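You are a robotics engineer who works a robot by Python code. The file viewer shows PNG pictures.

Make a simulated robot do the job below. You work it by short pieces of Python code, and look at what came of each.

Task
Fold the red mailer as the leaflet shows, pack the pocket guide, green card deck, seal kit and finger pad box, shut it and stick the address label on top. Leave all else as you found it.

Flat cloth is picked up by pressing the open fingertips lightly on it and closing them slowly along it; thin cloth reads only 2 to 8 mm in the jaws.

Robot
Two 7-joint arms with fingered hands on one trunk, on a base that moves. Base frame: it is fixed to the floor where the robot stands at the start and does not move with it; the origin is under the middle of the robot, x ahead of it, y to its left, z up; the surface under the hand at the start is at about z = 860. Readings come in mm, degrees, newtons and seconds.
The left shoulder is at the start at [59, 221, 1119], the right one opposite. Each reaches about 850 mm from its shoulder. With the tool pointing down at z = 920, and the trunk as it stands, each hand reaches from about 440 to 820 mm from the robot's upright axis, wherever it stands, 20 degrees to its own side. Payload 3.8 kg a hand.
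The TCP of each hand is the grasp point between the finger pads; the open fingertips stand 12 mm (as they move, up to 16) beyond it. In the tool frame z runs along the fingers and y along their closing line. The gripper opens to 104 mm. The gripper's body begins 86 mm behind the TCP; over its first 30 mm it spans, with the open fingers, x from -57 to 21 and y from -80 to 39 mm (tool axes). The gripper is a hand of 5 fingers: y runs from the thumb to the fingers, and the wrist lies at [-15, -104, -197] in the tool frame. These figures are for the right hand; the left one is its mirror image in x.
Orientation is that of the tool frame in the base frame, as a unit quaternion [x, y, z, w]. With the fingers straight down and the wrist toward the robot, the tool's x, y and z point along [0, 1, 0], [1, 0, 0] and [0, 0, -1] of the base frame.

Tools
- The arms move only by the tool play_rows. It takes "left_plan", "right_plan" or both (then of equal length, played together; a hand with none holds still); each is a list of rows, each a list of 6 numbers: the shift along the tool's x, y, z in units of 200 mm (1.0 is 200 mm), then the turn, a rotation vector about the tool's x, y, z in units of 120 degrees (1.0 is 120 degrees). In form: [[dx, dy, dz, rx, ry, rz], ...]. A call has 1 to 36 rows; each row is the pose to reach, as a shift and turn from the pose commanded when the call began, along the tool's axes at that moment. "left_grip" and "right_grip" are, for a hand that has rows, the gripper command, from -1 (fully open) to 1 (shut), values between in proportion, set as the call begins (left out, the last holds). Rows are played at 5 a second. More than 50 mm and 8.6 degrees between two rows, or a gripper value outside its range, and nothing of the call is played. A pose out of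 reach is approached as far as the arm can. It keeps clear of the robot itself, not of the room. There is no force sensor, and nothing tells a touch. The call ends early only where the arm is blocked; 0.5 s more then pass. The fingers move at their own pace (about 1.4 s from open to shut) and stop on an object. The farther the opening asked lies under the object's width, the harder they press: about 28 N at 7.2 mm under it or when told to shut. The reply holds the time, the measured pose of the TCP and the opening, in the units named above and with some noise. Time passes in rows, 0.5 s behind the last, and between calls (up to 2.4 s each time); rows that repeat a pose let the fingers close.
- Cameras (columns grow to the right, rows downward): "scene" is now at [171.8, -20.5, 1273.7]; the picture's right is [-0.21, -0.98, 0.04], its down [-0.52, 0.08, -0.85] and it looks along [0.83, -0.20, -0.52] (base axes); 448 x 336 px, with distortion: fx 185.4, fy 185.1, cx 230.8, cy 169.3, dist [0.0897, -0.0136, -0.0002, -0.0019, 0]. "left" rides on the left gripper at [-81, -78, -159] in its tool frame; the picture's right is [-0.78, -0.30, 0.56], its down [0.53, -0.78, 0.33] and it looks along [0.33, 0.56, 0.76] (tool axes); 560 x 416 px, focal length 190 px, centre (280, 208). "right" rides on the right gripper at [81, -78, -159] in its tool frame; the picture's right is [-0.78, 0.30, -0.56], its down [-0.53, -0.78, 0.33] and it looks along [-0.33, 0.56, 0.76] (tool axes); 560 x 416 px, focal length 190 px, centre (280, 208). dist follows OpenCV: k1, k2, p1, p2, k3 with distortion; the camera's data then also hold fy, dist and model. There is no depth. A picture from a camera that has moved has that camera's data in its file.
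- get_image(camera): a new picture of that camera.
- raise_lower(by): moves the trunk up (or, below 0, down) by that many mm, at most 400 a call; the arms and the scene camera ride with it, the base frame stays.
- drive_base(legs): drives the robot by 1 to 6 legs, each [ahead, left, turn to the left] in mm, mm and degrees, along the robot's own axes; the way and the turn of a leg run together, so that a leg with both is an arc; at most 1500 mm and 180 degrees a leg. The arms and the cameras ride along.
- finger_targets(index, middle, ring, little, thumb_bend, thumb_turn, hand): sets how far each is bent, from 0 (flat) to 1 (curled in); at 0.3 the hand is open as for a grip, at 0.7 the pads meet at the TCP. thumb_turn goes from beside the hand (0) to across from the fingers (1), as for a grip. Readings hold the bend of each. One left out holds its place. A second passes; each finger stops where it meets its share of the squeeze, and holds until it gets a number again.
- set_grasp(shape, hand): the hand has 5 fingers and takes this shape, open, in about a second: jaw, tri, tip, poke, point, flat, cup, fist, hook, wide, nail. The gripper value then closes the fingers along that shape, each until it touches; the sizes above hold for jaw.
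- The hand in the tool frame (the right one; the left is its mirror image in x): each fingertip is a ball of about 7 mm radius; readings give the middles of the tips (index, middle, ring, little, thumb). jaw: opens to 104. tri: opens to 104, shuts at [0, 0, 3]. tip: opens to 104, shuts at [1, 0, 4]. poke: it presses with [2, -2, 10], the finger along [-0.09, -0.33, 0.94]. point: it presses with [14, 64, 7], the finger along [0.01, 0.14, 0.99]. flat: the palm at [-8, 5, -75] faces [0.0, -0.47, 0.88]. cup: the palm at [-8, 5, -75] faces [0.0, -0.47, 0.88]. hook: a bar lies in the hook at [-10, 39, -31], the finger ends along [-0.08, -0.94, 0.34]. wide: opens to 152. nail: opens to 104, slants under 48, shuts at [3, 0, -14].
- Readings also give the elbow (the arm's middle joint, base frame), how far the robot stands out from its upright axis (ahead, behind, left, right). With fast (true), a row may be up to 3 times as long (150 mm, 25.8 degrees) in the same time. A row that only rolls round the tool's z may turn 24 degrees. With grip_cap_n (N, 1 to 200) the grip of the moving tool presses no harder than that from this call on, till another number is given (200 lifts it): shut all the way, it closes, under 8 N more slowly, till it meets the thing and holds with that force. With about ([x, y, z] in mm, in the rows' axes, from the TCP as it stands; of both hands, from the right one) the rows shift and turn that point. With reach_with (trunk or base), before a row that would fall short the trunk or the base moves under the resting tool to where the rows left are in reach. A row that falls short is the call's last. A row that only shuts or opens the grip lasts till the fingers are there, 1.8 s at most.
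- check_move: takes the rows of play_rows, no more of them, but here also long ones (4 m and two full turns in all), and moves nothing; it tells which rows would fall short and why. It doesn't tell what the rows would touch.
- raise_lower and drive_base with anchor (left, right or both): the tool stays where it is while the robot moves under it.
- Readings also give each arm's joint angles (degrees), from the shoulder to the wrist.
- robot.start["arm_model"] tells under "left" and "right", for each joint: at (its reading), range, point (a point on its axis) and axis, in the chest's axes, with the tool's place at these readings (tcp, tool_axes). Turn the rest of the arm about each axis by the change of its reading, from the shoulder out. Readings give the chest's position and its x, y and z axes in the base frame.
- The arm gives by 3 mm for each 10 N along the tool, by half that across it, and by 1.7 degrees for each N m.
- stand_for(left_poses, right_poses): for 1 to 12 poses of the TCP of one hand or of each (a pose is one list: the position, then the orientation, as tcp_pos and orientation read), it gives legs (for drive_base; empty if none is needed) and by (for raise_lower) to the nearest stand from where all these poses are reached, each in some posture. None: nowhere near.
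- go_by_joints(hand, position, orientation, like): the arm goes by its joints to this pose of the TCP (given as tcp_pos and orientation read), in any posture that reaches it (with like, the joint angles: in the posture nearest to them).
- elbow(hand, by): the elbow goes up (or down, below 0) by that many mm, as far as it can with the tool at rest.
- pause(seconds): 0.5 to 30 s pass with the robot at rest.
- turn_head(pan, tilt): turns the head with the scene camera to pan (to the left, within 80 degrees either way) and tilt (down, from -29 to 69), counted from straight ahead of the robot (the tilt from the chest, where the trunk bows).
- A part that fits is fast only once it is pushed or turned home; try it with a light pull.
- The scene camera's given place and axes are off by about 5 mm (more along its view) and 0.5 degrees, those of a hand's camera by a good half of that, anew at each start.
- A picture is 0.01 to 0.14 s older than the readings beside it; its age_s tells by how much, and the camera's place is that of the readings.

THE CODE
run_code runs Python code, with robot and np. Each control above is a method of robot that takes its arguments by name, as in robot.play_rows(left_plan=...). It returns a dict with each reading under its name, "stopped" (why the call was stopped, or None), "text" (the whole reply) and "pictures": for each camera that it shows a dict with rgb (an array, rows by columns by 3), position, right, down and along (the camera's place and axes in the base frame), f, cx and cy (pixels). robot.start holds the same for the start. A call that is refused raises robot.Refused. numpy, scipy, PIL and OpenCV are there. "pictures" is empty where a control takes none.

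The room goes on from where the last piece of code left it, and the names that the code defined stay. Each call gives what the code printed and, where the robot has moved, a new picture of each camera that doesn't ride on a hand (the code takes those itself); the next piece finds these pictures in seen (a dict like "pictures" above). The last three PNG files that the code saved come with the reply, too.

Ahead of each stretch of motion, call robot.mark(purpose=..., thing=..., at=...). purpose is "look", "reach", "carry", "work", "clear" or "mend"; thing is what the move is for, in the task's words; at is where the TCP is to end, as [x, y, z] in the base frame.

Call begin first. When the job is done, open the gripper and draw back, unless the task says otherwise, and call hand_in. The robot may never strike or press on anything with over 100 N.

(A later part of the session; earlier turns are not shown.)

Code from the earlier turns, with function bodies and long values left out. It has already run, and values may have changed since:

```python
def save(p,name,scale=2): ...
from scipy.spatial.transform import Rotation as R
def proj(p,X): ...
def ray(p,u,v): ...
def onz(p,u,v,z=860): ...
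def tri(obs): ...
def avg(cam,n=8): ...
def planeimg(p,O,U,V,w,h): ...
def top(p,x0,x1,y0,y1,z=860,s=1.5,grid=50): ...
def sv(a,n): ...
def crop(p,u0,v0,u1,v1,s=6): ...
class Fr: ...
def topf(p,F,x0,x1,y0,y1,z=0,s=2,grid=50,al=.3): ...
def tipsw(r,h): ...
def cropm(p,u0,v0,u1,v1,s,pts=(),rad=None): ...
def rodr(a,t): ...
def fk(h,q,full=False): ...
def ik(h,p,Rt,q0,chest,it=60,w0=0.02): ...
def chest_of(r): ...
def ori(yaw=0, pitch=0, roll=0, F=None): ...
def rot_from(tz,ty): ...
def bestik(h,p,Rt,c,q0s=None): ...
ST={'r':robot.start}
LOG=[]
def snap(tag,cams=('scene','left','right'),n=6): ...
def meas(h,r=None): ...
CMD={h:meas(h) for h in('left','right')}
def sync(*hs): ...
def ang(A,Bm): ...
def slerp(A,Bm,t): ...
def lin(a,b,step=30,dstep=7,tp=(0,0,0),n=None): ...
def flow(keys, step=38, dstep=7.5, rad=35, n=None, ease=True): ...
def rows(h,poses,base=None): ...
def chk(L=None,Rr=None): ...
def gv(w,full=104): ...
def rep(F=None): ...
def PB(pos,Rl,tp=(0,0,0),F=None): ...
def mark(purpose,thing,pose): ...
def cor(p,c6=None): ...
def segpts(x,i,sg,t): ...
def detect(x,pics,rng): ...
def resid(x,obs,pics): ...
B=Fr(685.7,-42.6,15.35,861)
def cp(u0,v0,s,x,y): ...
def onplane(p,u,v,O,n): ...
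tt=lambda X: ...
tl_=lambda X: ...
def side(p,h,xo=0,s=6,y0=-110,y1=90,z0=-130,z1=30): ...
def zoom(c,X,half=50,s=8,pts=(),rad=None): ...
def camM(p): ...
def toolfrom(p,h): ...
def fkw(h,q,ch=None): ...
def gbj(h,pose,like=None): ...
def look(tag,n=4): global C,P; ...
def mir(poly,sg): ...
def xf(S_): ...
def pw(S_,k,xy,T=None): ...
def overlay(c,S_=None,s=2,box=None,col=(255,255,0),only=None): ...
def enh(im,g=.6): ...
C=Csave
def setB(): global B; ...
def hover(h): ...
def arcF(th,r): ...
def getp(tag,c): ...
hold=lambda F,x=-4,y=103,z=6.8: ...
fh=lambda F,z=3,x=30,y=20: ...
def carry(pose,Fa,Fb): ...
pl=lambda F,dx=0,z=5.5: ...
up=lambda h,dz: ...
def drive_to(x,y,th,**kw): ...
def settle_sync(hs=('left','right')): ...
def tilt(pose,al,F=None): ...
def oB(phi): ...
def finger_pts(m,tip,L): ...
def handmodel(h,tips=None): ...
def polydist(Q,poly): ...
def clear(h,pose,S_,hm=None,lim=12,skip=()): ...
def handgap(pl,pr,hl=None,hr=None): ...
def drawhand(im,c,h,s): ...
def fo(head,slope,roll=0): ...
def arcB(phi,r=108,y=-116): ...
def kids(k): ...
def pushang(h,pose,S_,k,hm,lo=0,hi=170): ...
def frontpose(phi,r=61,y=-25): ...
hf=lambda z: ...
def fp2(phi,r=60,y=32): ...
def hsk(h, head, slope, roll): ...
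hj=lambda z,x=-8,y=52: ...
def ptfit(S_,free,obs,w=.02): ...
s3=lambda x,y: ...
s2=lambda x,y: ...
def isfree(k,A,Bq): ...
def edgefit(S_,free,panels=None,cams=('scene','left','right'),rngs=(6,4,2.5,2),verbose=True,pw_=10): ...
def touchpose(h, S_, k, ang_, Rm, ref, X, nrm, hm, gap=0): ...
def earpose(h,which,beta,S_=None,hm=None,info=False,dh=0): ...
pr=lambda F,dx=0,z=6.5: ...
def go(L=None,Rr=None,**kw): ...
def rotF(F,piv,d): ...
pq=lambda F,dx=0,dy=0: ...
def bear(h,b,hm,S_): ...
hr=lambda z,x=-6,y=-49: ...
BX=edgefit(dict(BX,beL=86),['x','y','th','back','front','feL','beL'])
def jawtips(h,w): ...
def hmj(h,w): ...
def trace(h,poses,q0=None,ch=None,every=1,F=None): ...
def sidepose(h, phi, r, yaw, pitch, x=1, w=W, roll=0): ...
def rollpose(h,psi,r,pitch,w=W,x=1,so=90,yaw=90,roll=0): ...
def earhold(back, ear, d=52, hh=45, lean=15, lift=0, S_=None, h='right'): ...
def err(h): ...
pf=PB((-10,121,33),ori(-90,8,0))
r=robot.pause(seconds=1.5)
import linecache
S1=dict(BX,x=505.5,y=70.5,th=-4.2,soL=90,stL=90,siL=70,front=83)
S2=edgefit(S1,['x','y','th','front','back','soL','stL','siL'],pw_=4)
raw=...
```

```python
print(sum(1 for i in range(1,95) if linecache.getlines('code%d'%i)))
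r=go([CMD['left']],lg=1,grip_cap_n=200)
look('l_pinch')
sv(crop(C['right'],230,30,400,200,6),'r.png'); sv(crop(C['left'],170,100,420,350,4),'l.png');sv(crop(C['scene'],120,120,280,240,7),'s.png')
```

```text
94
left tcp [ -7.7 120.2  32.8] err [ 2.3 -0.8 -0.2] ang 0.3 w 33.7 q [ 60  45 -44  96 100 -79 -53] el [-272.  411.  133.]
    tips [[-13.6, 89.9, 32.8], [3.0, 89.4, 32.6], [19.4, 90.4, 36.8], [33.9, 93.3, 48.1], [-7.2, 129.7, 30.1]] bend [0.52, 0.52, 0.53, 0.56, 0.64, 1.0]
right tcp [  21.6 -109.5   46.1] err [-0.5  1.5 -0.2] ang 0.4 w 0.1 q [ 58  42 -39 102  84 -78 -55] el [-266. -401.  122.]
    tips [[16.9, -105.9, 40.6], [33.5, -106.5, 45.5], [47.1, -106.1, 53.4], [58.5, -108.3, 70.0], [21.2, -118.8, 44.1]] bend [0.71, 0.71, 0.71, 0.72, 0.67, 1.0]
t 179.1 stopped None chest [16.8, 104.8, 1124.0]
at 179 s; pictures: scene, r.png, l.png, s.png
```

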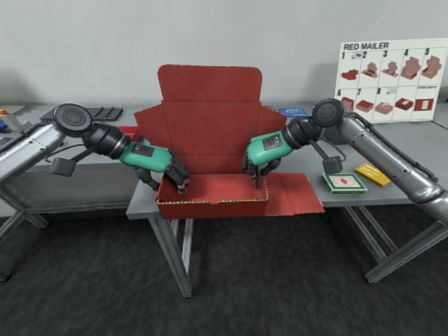

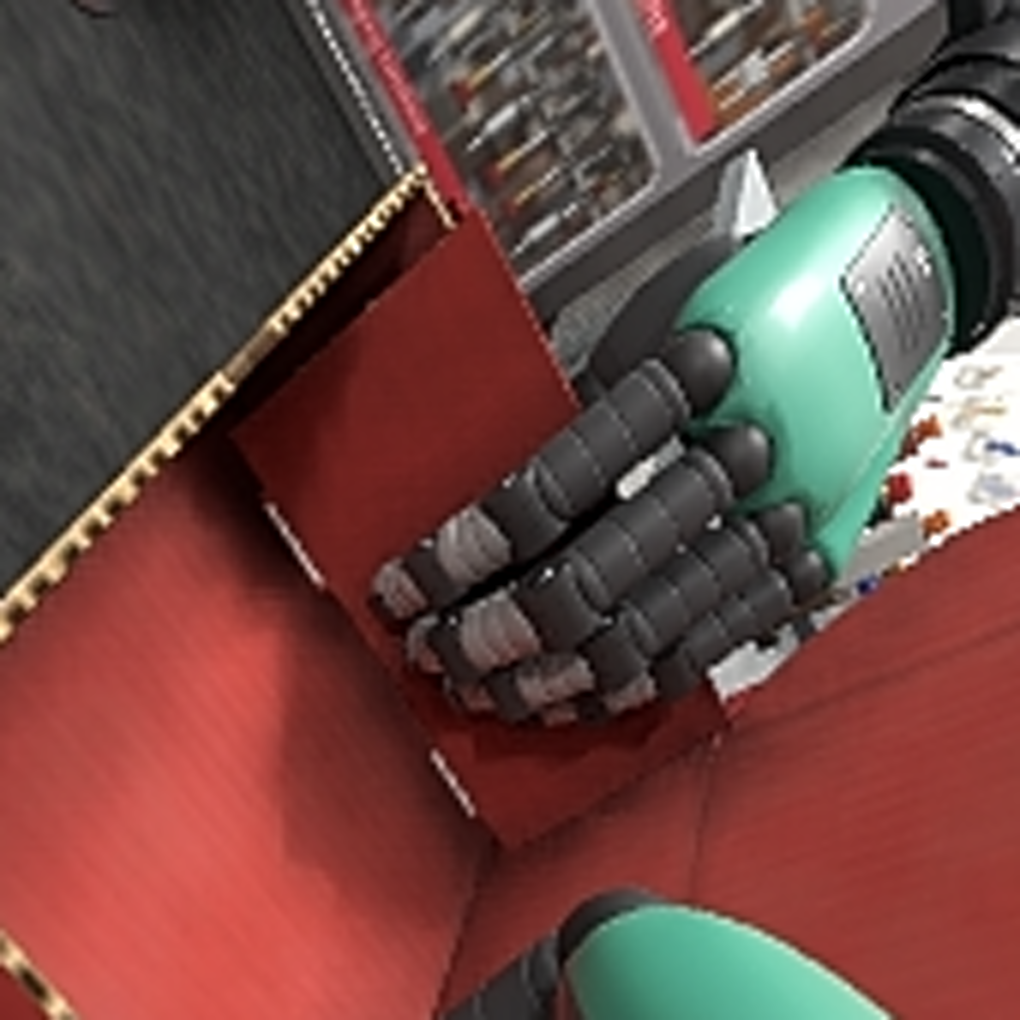

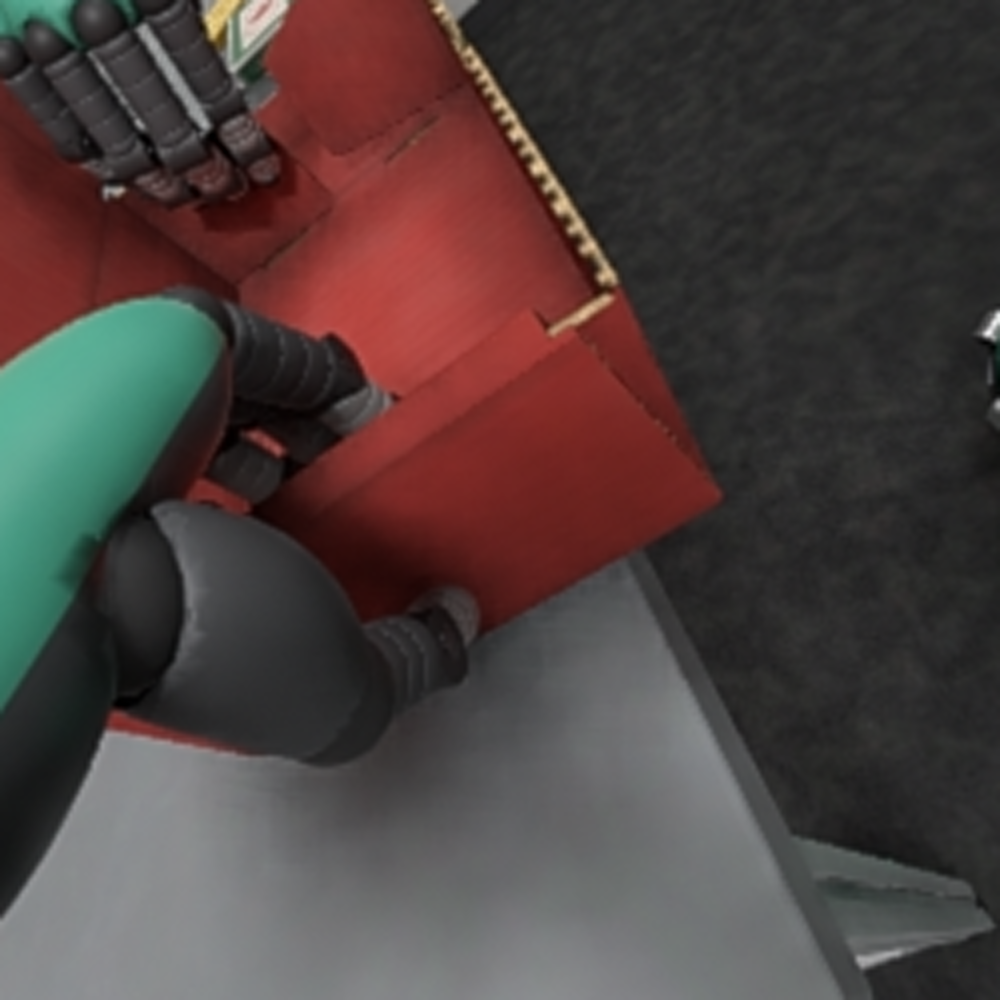

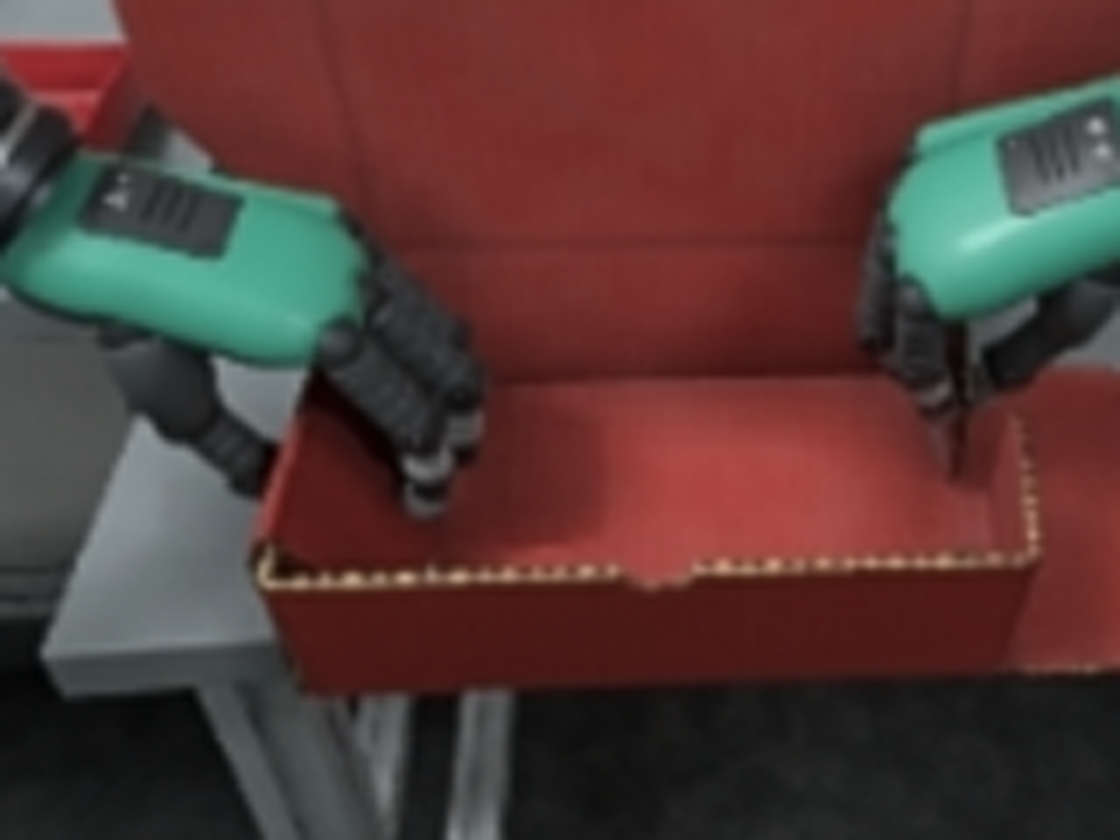

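```python
r=robot.finger_targets(hand='left',index=.8,middle=.8,ring=.8,little=.8); ST['r']=r; rep()
look('l_pinch')
sv(crop(C['right'],230,30,400,200,6),'r.png'); sv(crop(C['left'],170,100,420,350,4),'l.png');sv(crop(C['scene'],120,120,280,240,7),'s.png')
```

```text
left tcp [ -9.8 118.2  31.6] err [ 0.2 -2.8 -1.4] ang 1.6 w 27.0 q [ 61  45 -44  95 100 -80 -54] el [-266.  411.  132.]
    tips [[-16.4, 88.5, 30.2], [1.9, 88.2, 29.3], [18.6, 90.8, 33.3], [34.7, 98.4, 45.5], [-9.9, 129.6, 28.3]] bend [0.51, 0.52, 0.54, 0.6, 0.63, 1.0]
right tcp [  22.  -109.1   45.8] err [-0.1  1.8 -0.5] ang 0.5 w 0.1 q [ 58  42 -39 102  84 -78 -55] el [-266. -401.  122.]
    tips [[16.9, -106.3, 40.8], [33.9, -106.2, 45.2], [47.6, -105.8, 53.2], [58.4, -106.6, 69.6], [23.2, -117.5, 43.0]] bend [0.71, 0.71, 0.71, 0.72, 0.67, 1.0]
t 180.1 stopped None chest [16.8, 104.8, 1124.0]
at 180 s; pictures: scene, r.png, l.png, s.png
```

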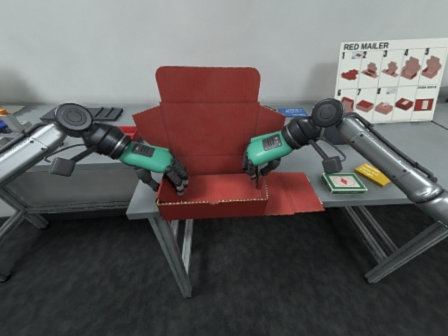

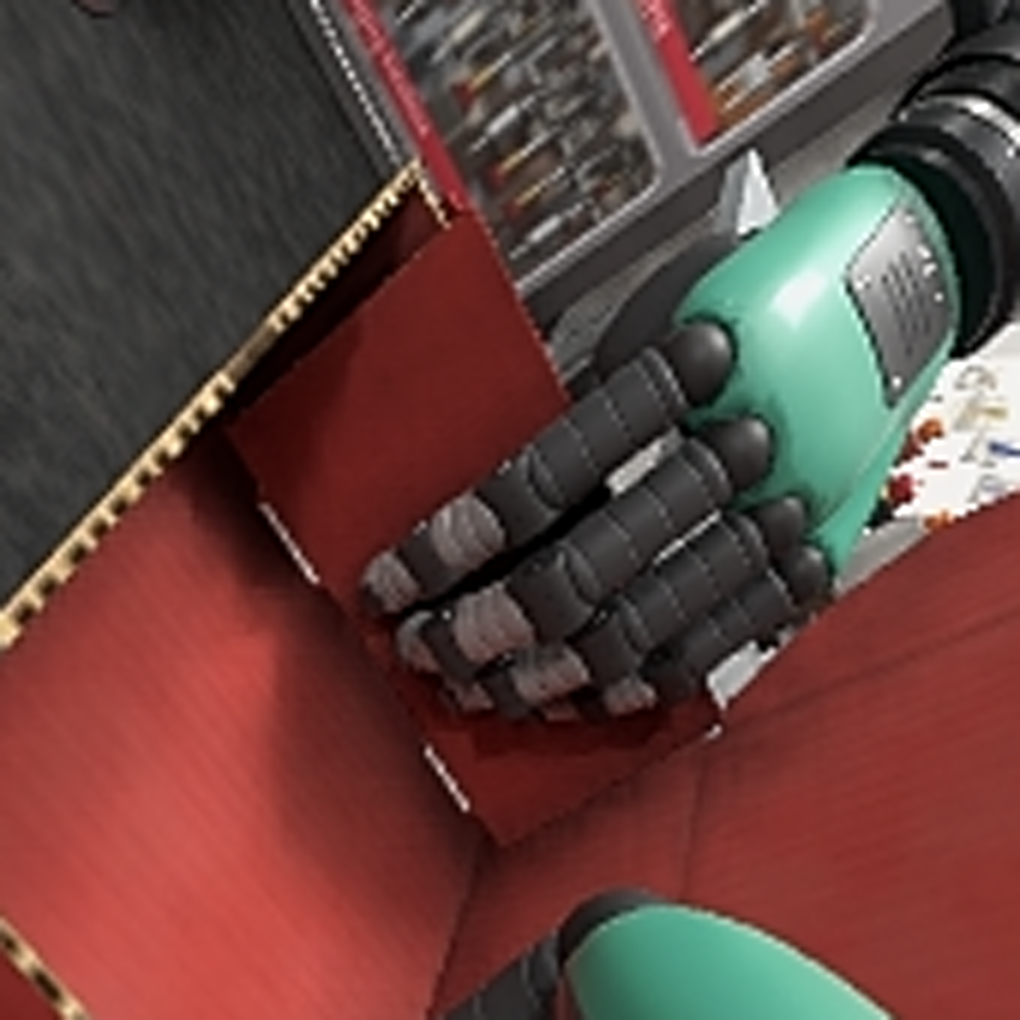

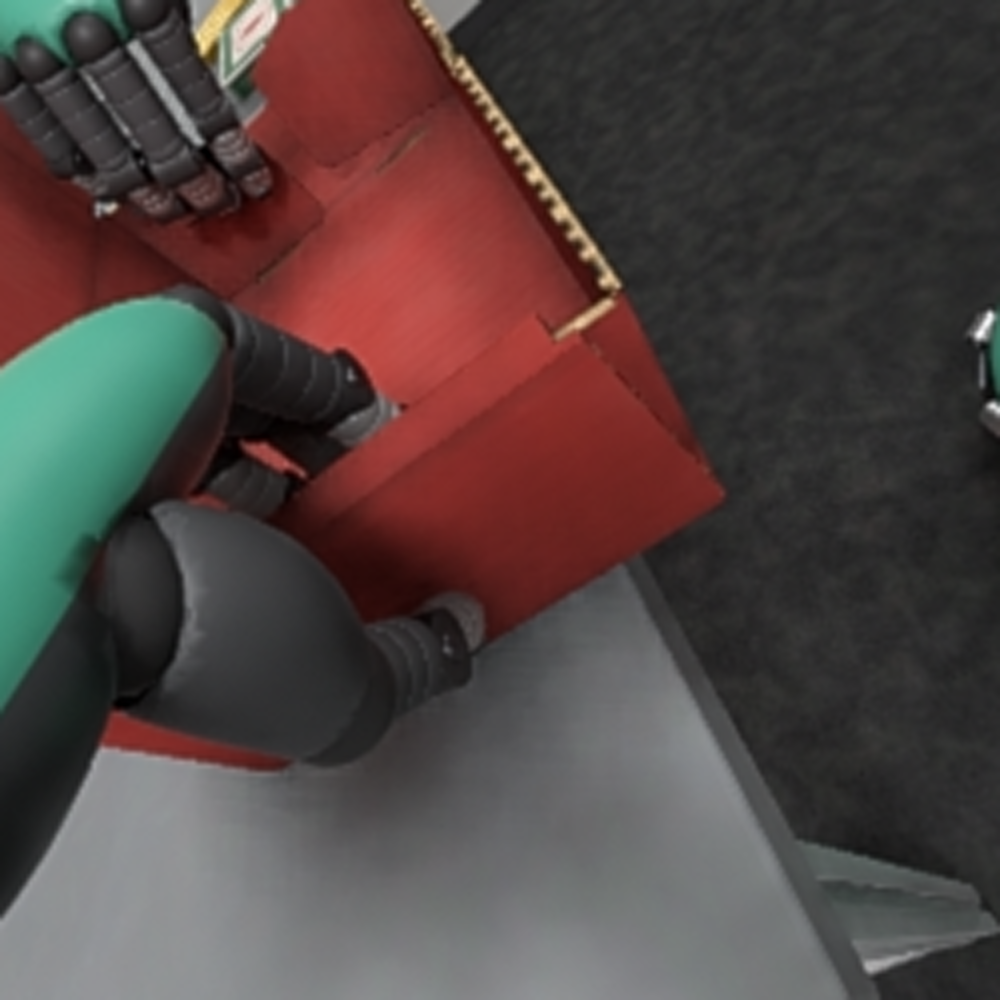

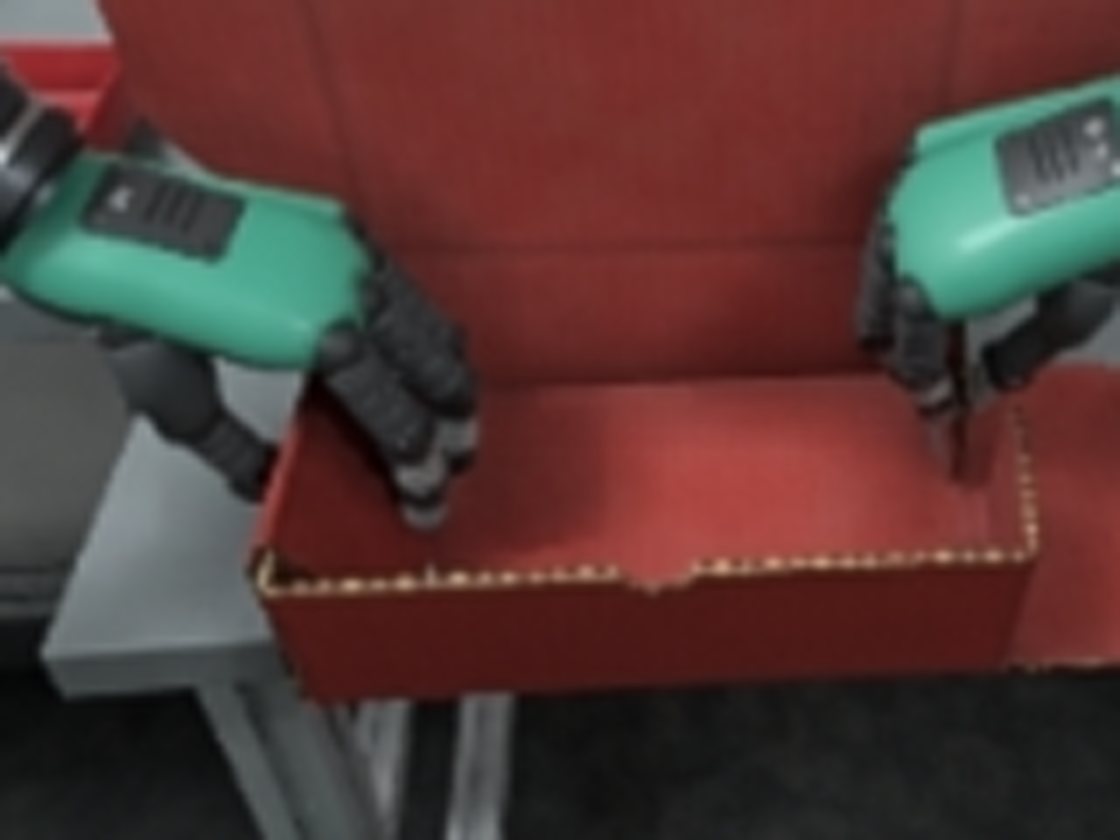

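```python
look('l_pinch2',n=10)
g=lambda a,gm=.6,k=270:np.clip((a/255.)**gm*k,0,255).astype(np.uint8)
sv(g(crop(C['right'],255,50,365,185,8)),'r.png'); sv(g(crop(C['scene'],150,165,210,225,16)),'s.png'); sv(g(crop(C['left'],230,150,370,280,8)),'l.png')
print(B.l(C['right']['position']),B.l(C['left']['position']),B.l(C['scene']['position']))
```

```text
[ -95.9 -193.7  176. ] [-88.6 217.6 172.9] [-337.3  -10.3  394.9]
at 180 s; pictures: r.png, s.png, l.png
```

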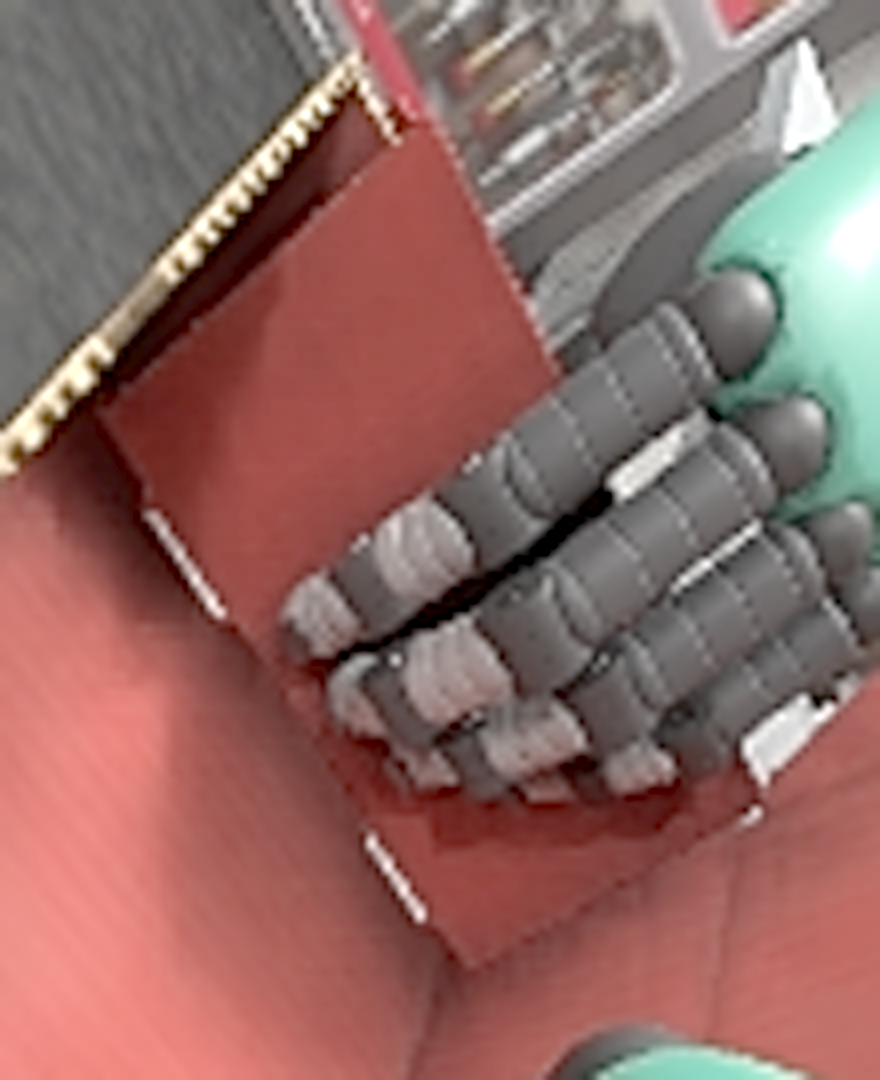

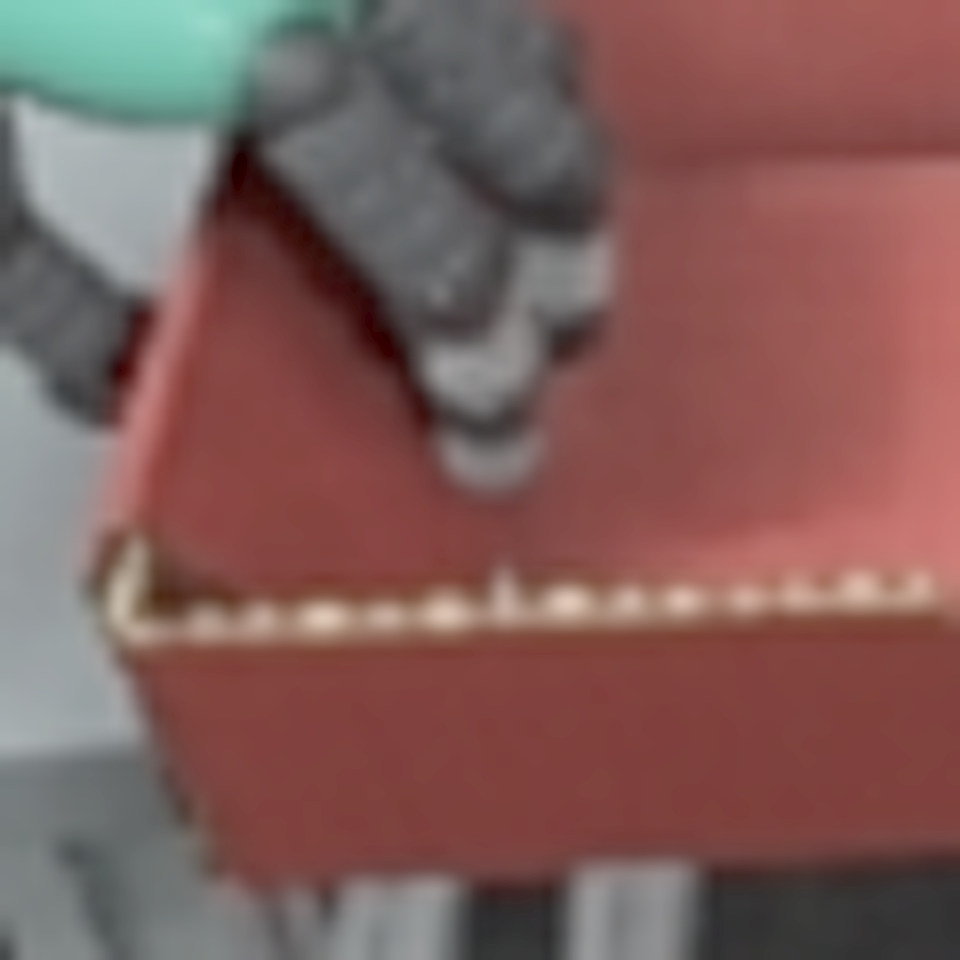

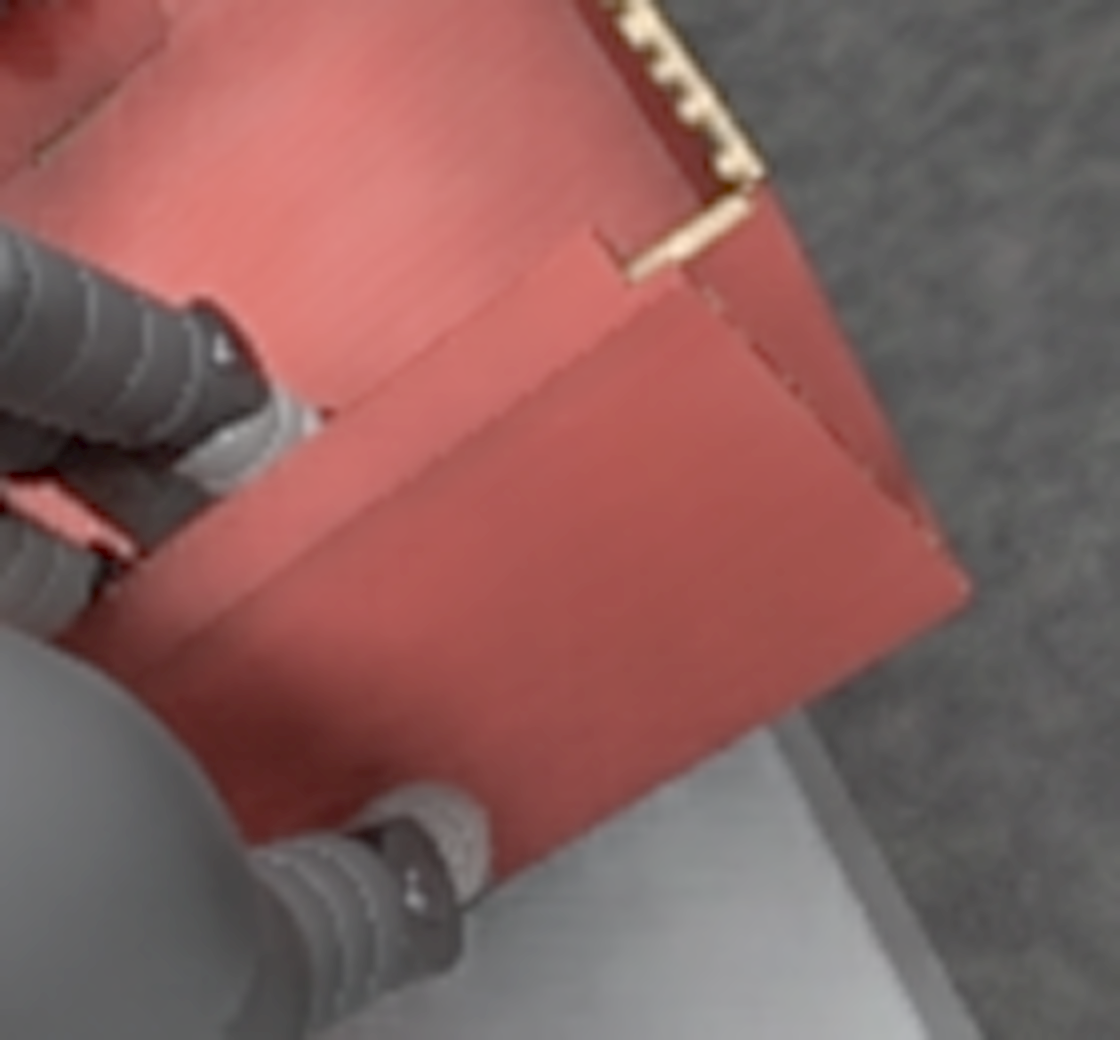

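```python
ur=lambda x,y:(C['right'],255+x/8-.5,50+y/8-.5); ul=lambda x,y:(C['left'],230+x/8-.5,150+y/8-.5); us=lambda x,y:(C['scene'],150+x/16-.5,165+y/16-.5)
for nm,o in{'tab back end':[ur(222,617),us(503,572)],'front wall top corner':[ur(357,65),ul(750,178),us(125,632)],'ear meets strip':[ur(398,137),ul(630,277),us(138,542)],'strip inner top front':[ur(405,143),ul(597,230)],'outer top front':[ur(432,122),ul(680,285),us(92,545)],'bottom corner':[ul(970,592),us(222,890)],'index tip':[ur(318,618),us(490,448)]}.items():
    X,e=tri(o); print(nm,B.l(X).round(1),e)
for z in(2.3,5,8,11):
    print(z,[B.l(onz(*u,860+z)).round(1).tolist() for u in(ur(97,412),ur(150,512),ur(222,617),ur(370,838),ur(423,917),ur(472,968))])
```

```text
tab back end [-26.4  89.6  12. ] [array([-0.2, -0.1]), array([-0. , -0.1])]
front wall top corner [-84.9 118.8  75.7] [array([ 0.2, -0.6]), array([0.7, 0.9]), array([ 0.4, -0.2])]
ear meets strip [-71.6 120.2  76.3] [array([ 0.7, -0.2]), array([0.5, 0.6]), array([0.3, 0.2])]
strip inner top front [-71.1 113.6  78. ] [array([-0., -0.]), array([-0.1,  0. ])]
outer top front [-72.8 125.9  78.9] [array([-1.5, -1.7]), array([-3.4,  1.7]), array([-0. , -0.2])]
bottom corner [-76.6 123.7   3.9] [array([0.7, 0.1]), array([ 0.2, -0.2])]
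index tip [-16.1  90.3  29.6] [array([0., 0.]), array([0., 0.])]
2.3 [[-67.8, 111.2, 2.3], [-47.5, 106.5, 2.3], [-21.9, 106.9, 2.3], [38.4, 106.5, 2.3], [62.8, 106.4, 2.3], [84.4, 112.3, 2.3]]
5 [[-68.2, 106.4, 5.0], [-48.2, 101.8, 5.0], [-23.1, 102.2, 5.0], [36.3, 101.8, 5.0], [60.3, 101.7, 5.0], [81.6, 107.5, 5.0]]
8 [[-68.7, 101.2, 8.0], [-49.1, 96.6, 8.0], [-24.3, 97.0, 8.0], [34.0, 96.7, 8.0], [57.6, 96.5, 8.0], [78.5, 102.2, 8.0]]
11 [[-69.2, 95.9, 11.0], [-49.9, 91.5, 11.0], [-25.6, 91.8, 11.0], [31.7, 91.5, 11.0], [54.8, 91.4, 11.0], [75.4, 97.0, 11.0]]
at 180 s; pictures: none, as the robot has not moved
```

```python
X,e=tri([ur(432,122),ul(597,230)]); print('ridge',B.l(X).round(1),e)
for y in(120,122,124,126): print(y,B.l(onplane(*ul(660,305),B.w([0,y,0]),B.d([0,1,0]))).round(1),B.l(onplane(*ul(680,285),B.w([0,y,0]),B.d([0,1,0]))).round(1),B.l(onplane(*ul(970,592),B.w([0,y,0]),B.d([0,1,0]))).round(1))
for y in(110,114,118): print(y,B.l(onplane(*ul(597,230),B.w([0,y,0]),B.d([0,1,0]))).round(1),B.l(onplane(*ur(432,122),B.w([0,y,0]),B.d([0,1,0]))).round(1),B.l(onplane(*ur(762,800),B.w([0,y,0]),B.d([0,1,0]))).round(1))
S2=edgefit(dict(BX,y=70,soL=90,stL=60,siL=100),['x','y','th','z','rx','ry','front','back'],panels=['base','front','back','lid','tuck','soR','siR','duL','duR','feR'])
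# flat-blank look at tabs & slots for reference
p=getp('resume','right'); sv(g(crop(p,190,270,320,370,8)),'r.png')
p=getp('l_up','right'); sv(g(crop(p,360,30,450,180,8)),'l.png')
print(list(LOG.keys()) if hasattr(LOG,'keys') else len(LOG))
```

```text
ridge [-71.3 117.8  82. ] [array([-0.3, -0.4]), array([-0.8,  0.4])]
120 [-71.8 120.   71.7] [-74.4 120.   72.3] [-75.7 120.   -2.1]
122 [-72.2 122.   73.8] [-74.7 122.   74.4] [-76.  122.    1.5]
124 [-72.5 124.   75.8] [-75.  124.   76.4] [-76.2 124.    5.1]
126 [-72.9 126.   77.9] [-75.3 126.   78.5] [-76.5 126.    8.7]
110 [-70.6 110.   74.7] [-71.3 110.   84.4] [ 69.4 110.   82.9]
114 [-71.3 114.   78.3] [-71.  114.   83.2] [ 71.6 114.   81.6]
118 [-71.9 118.   82. ] [-70.6 118.   82. ] [ 73.7 118.   80.4]
fit {'x': 507.8, 'y': 71.7, 'th': -4.1, 'z': 862.8, 'rx': -0.3, 'ry': 0.7, 'front': 81.4, 'back': 91.4} n 296 med 0.31 {'front': 64, 'back': 0}
170
at 180 s; pictures: r.png, l.png
```

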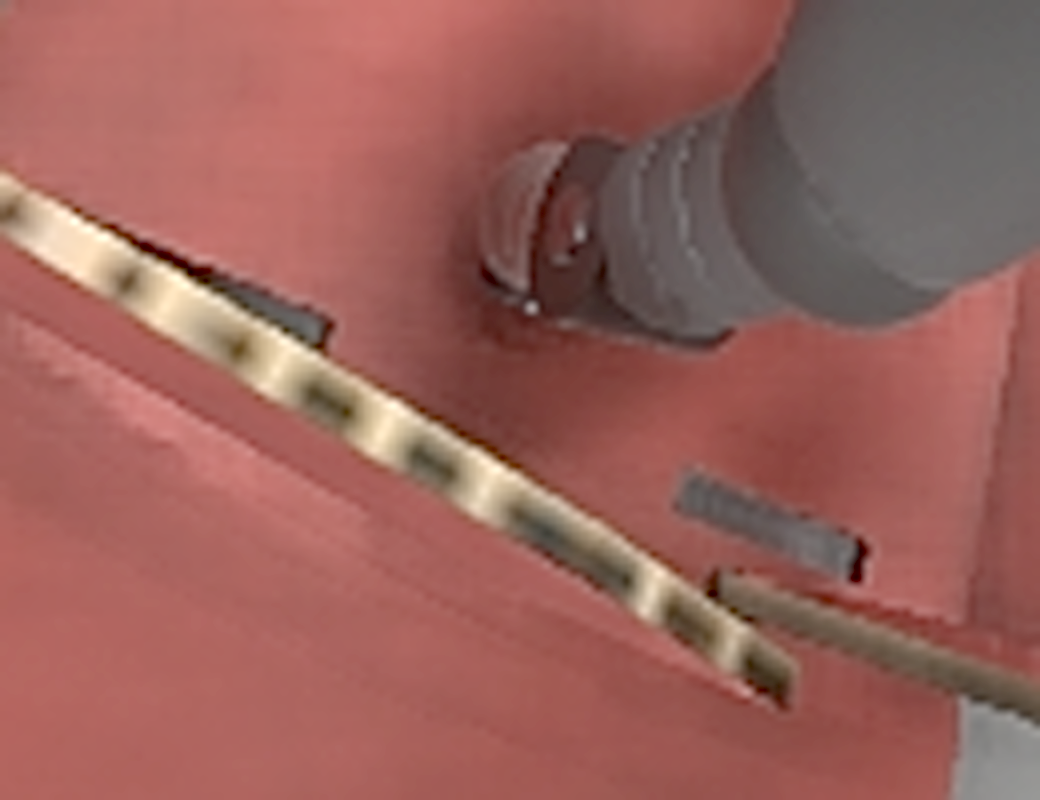

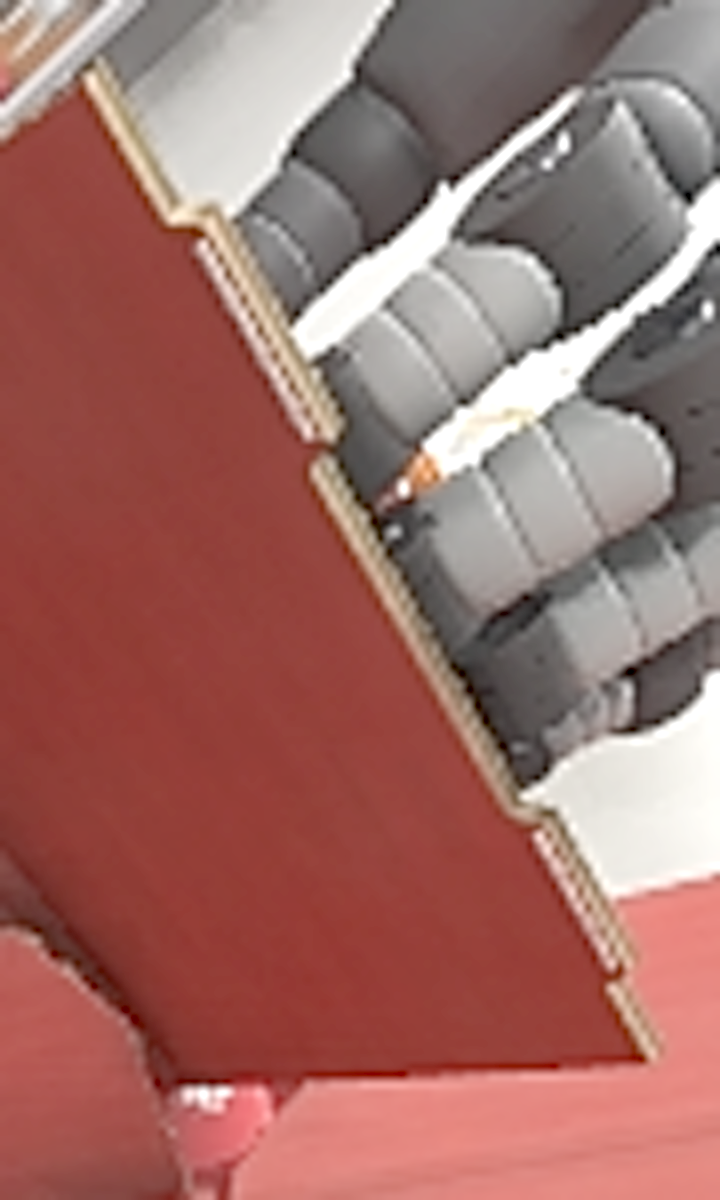

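```python
BX.update(x=507.0,y=71.5,th=-4.0,front=81.5,back=82,soL=90,stL=55,siL=105,beR=88,z=862.0,ry=0,rx=0); setB()
OC=R.from_euler('x',-12,degrees=True).as_matrix()@np.array([[0,1.,0],[0,0,1],[1,0,0]])   # cols: tool x=up, y=+x, z=+y ; pitched down
print(OC.round(2), np.linalg.det(OC))
tipsV=np.array([[11.6,96,-24.2],[-11.2,107.3,-22.2],[-32.7,98.2,-24],[-53.1,75.9,-36.9],[5,-100,-26]]); hmV=handmodel('right',tipsV)
cl=lambda y,x=0,z=63:PB((x,y,z),OC,(0,0,-25))
for y in(-175,-140,-128,-122): print(y,B.l(cl(y)[0]).round(),clear('right',cl(y),BX,hmV,15),clear('right',cl(y),BX,hmj('right',104),15))
sb=cl(-178,z=72)
k1=up('right',0); k1=(CMD['right'][0]+CMD['right'][1]@[0,0,-50],CMD['right'][1])
k2=(B.w((-15,-165,112)),slerp(k1[1],sb[1],.45))
R1=flow([CMD['right'],k1,k2,sb],step=32,dstep=8,rad=22)
for p in R1: print(B.l(p[0]).round(),clear('right',p,dict(BX,back=90),hmj('right',104),12),clear('right',p,BX,hmj('right',104),12))
trace('right',R1+[cl(-124)],every=2); chk(None,R1+[cl(-124)])
```

```text
[[ 0.   1.   0. ]
 [ 0.2  0.   1. ]
 [ 1.   0.  -0.2]] 0.9999999999999998
-175 [  -0. -151.   58.] {'soR': ('little3', 5), 'stR': ('little3', 5), 'siR': ('little3', 6), 'table': ('little3', 7)} {'soR': ('little3', 11), 'stR': ('little2', 13), 'siR': ('little2', 14), 'table': ('little3', 13)}
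-140 [  -0. -116.   58.] {'back': ('index3', 13), 'beR': ('index3', 13), 'soR': ('little3', 5), 'stR': ('little1', 14), 'duR': ('index3', 8), 'table': ('little3', 7)} {'back': ('middle3', 14), 'feR': ('thumb3', -9), 'beR': ('index3', -8), 'soR': ('little3', 11), 'table': ('little3', 13)}
-128 [   0. -104.   58.] {'front': ('thumb3', 7), 'back': ('index3', 3), 'lid': ('index3', 9), 'feR': ('thumb3', 7), 'beR': ('index3', 3), 'soR': ('little3', 5), 'duR': ('index3', 1), 'table': ('little3', 7)} {'base': ('little3', 13), 'back': ('middle2', 10), 'feR': ('thumb2', -9), 'beR': ('index2', -8), 'soR': ('little3', 11), 'table': ('little3', 13)}
-122 [ -0. -98.  58.] {'front': ('thumb3', 2), 'back': ('index3', -1), 'lid': ('index3', 4), 'feR': ('thumb3', 2), 'beR': ('index3', -2), 'soR': ('little3', 5), 'duR': ('index3', -1), 'table': ('little3', 7)} {'base': ('little3', 11), 'back': ('middle2', 10), 'feR': ('thumb2', -10), 'beR': ('index2', -9), 'soR': ('little3', 11), 'table': ('little3', 13)}
[  17. -114.   59.] {} {}
[  10. -116.   84.] {} {}
[   5. -122.   97.] {} {}
[   1. -129.   99.] {} {}
[  -2. -136.  102.] {} {}
[  -5. -143.  104.] {'duR': ('palm', 12)} {}
[  -8. -149.  106.] {'duR': ('palm', 10)} {}
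[ -11. -156.  109.] {'duR': ('little1', 7)} {}
[ -14. -162.  111.] {'duR': ('little1', 5)} {}
[ -14. -164.  109.] {'duR': ('little2', 2)} {}
[ -12. -163.  104.] {'duR': ('little3', 1)} {}
[ -11. -162.   99.] {'duR': ('ring2', 3)} {}
[  -9. -160.   94.] {'duR': ('middle1', 1)} {}
[  -7. -159.   89.] {'duR': ('middle2', 3)} {}
[  -6. -158.   83.] {'duR': ('middle2', 6)} {}
[  -4. -156.   78.] {} {}
[  -2. -155.   73.] {} {}
[  -1. -154.   69.] {} {}
[  -0. -154.   67.] {} {}
0 [  17. -114.   59.] [ 62  44 -42 102  87 -76 -54] e 0.0 el [-264. -412.  137.]
2 [   5. -122.   97.] [ 67  49 -44 104  96 -75 -47] e 0.0 el [-268. -430.  162.]
4 [  -2. -136.  102.] [ 63  53 -41 102 103 -72 -40] e 0.0 el [-286. -443.  159.]
6 [  -8. -149.  106.] [ 56  55 -34 102 108 -70 -33] e 0.0 el [-305. -451.  148.]
8 [ -14. -162.  111.] [ 46  55 -23 102 111 -68 -25] e 0.0 el [-327. -454.  129.]
10 [ -12. -163.  104.] [ 36  50 -14 102 109 -67 -15] e 0.0 el [-344. -443.   97.]
12 [  -9. -160.   94.] [ 27  45  -6 103 106 -64  -5] e 0.0 el [-362. -425.   65.]
14 [  -6. -158.   83.] [ 20  39  -1 105 102 -61   6] e 0.0 el [-383. -404.   38.]
16 [  -2. -155.   73.] [ 14  33   3 108  97 -57  18] e 0.0 el [-406. -383.   17.]
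18 [  -0. -154.   67.] [ 10  30   5 110  93 -54  26] e 0.0 el [-421. -368.    5.]
19 [  -0. -100.   58.] [ 11  27  -3 112  85 -49  30] e 0.0 el [-417. -352.   -3.]
CHECK every row is in reach
right fingertips at the last pose, as now bent (base frame): [[502.0, -24.0, 924.0], [501.0, -26.0, 907.0], [500.0, -33.0, 892.0], [498.0, -49.0, 881.0], [490.0, -25.0, 918.0]]
at 180 s; pictures: scene
```

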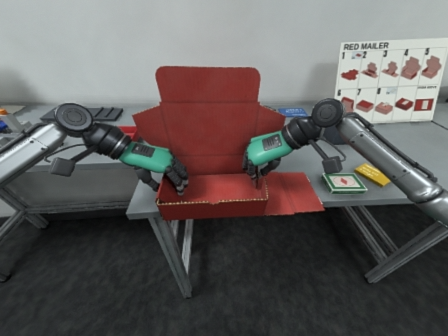

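```python
mark('mend','left inner panel of the mailer',CMD['left'])
r=robot.finger_targets(hand='left',index=.47,middle=.47,ring=.47,little=.42); ST['r']=r
k2=(B.w((-30,-180,105)),slerp(k1[1],sb[1],.45))
R1=[CMD['right']]*2+flow([CMD['right'],k1,k2,sb],step=34,dstep=8.3,rad=22,ease=False)
mark('reach','front and back walls of the mailer',sb)
r=go(None,R1,rg=-1,quiet=True)
r=robot.finger_targets(hand='right',index=0,middle=0,ring=0,little=0,thumb_bend=0); ST['r']=r; rep(); print(r['right_fingertips'])
look('r_span')
S2=edgefit(dict(BX,back=84),['x','y','th','front','back','beR','feR'],panels=['base','front','back','lid','tuck','soR','siR','duL','duR','feR','beR'])
sv(overlay('right',S2,3,(130,60,480,380)),'r.png'); sv(overlay('scene',S2,5,(120,30,340,240)),'s.png')
```

```text
left tcp [ -7.4 118.6  31.3] err [ 2.2  0.2 -1.7] ang 0.3 w 30.8 q [ 60  45 -44  96 100 -79 -53] el [-266.  415.  131.]
    tips [[-14.5, 86.1, 29.3], [3.9, 83.9, 29.6], [21.7, 84.0, 32.8], [45.8, 81.2, 47.9], [-7.9, 131.1, 27.5]] bend [0.48, 0.48, 0.49, 0.44, 0.65, 1.0]
right tcp [   0.1 -153.    68.3] err [0.1 0.6 1.5] ang 0.3 w 135.8 q [ 13  55 -12 110 119 -32  17] el [-416. -458.   89.]
    tips [[71.7, -154.2, 79.3], [102.6, -169.6, 61.0], [98.2, -182.7, 41.5], [67.6, -190.6, 24.5], [-78.2, -161.7, 67.5]] bend [0.19, 0.04, 0.0, 0.14, 0.03, 1.0]
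t 191.9 stopped None chest [16.9, 104.8, 1123.7]
[[10.3, 71.6, -3.8], [-10.8, 102.4, -15.2], [-32.6, 97.9, -24.0], [-50.8, 67.3, -28.1], [-2.4, -78.3, -8.0]]
fit {'x': 509.3, 'y': 73.1, 'th': -4.4, 'front': 82.8, 'back': 83.4, 'beR': 89.2, 'feR': 87.4} n 332 med 0.25 {'front': 49, 'back': 11, 'feR': 28, 'beR': 35}
at 192 s; pictures: scene, r.png, s.png
```

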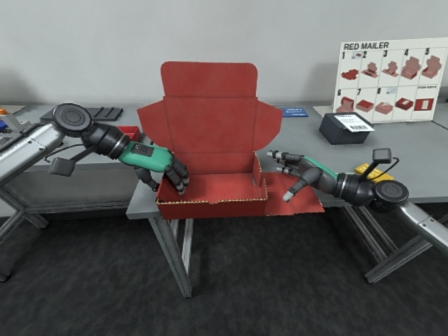

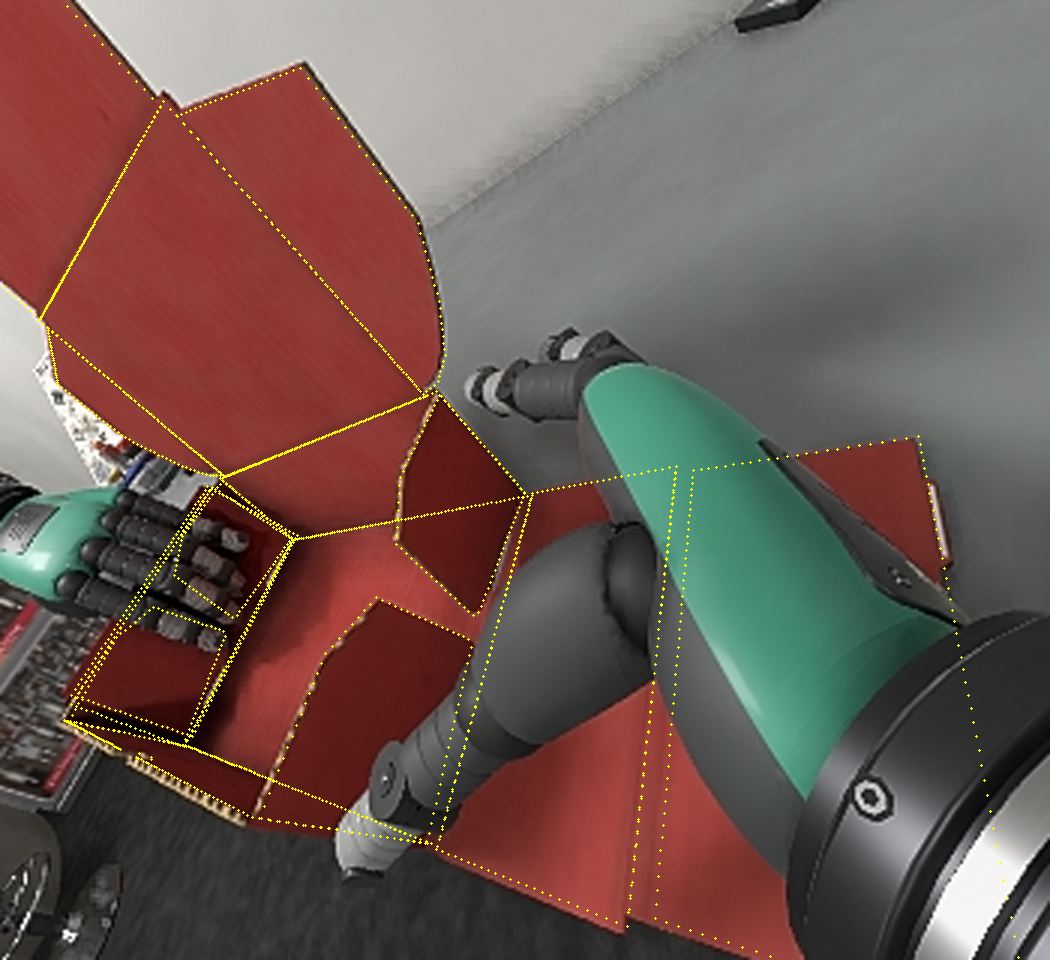

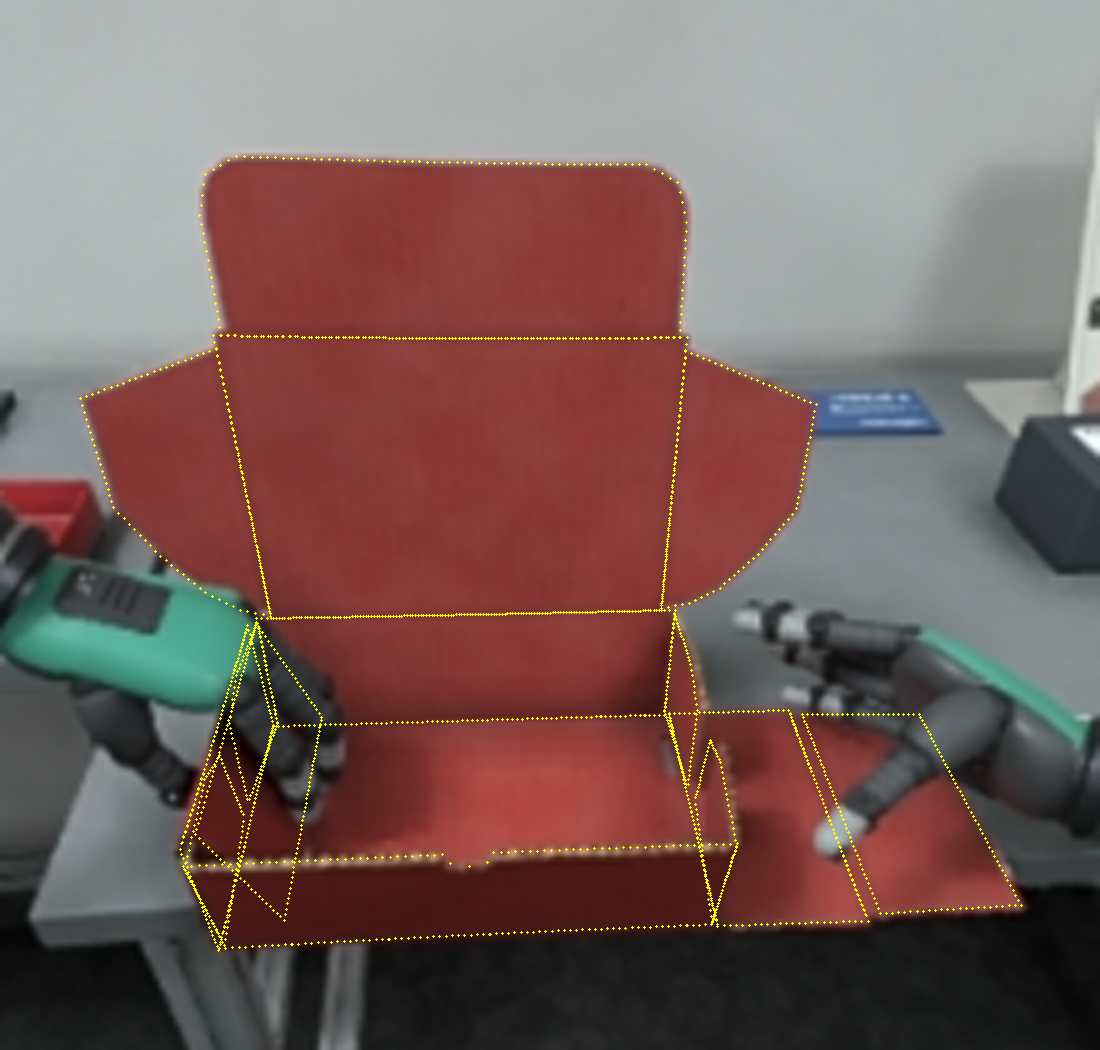

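```python
r=robot.get_image(camera='right'); print(r['t'],r['right_fingertips'],r['right_bend']); ST['r']=r
BX.update({k:S2[k] for k in('x','y','th','front','back','beR','feR')}); setB()
tipsV=np.array(r['right_fingertips']); hmV=handmodel('right',tipsV)
def cl(y,x=-10,z=60,gam=6): return PB((x,y,z),R.from_euler('z',gam,degrees=True).as_matrix()@OC,(0,0,-15))
for gam in(3,7):
  for x in(-14,-10,-6):
    for y in(-125,-118,-111): print(gam,x,y,clear('right',cl(y,x,gam=gam),BX,hmV,4))
```

```text
Traceback (most recent call last):
  File "code101", line 1, in <module>
    r=robot.get_image(camera='right'); print(r['t'],r['right_fingertips'],r['right_bend']); ST['r']=r
                                             ~^^^^^
KeyError: 't'
at 192 s; pictures: none, as the robot has not moved
```

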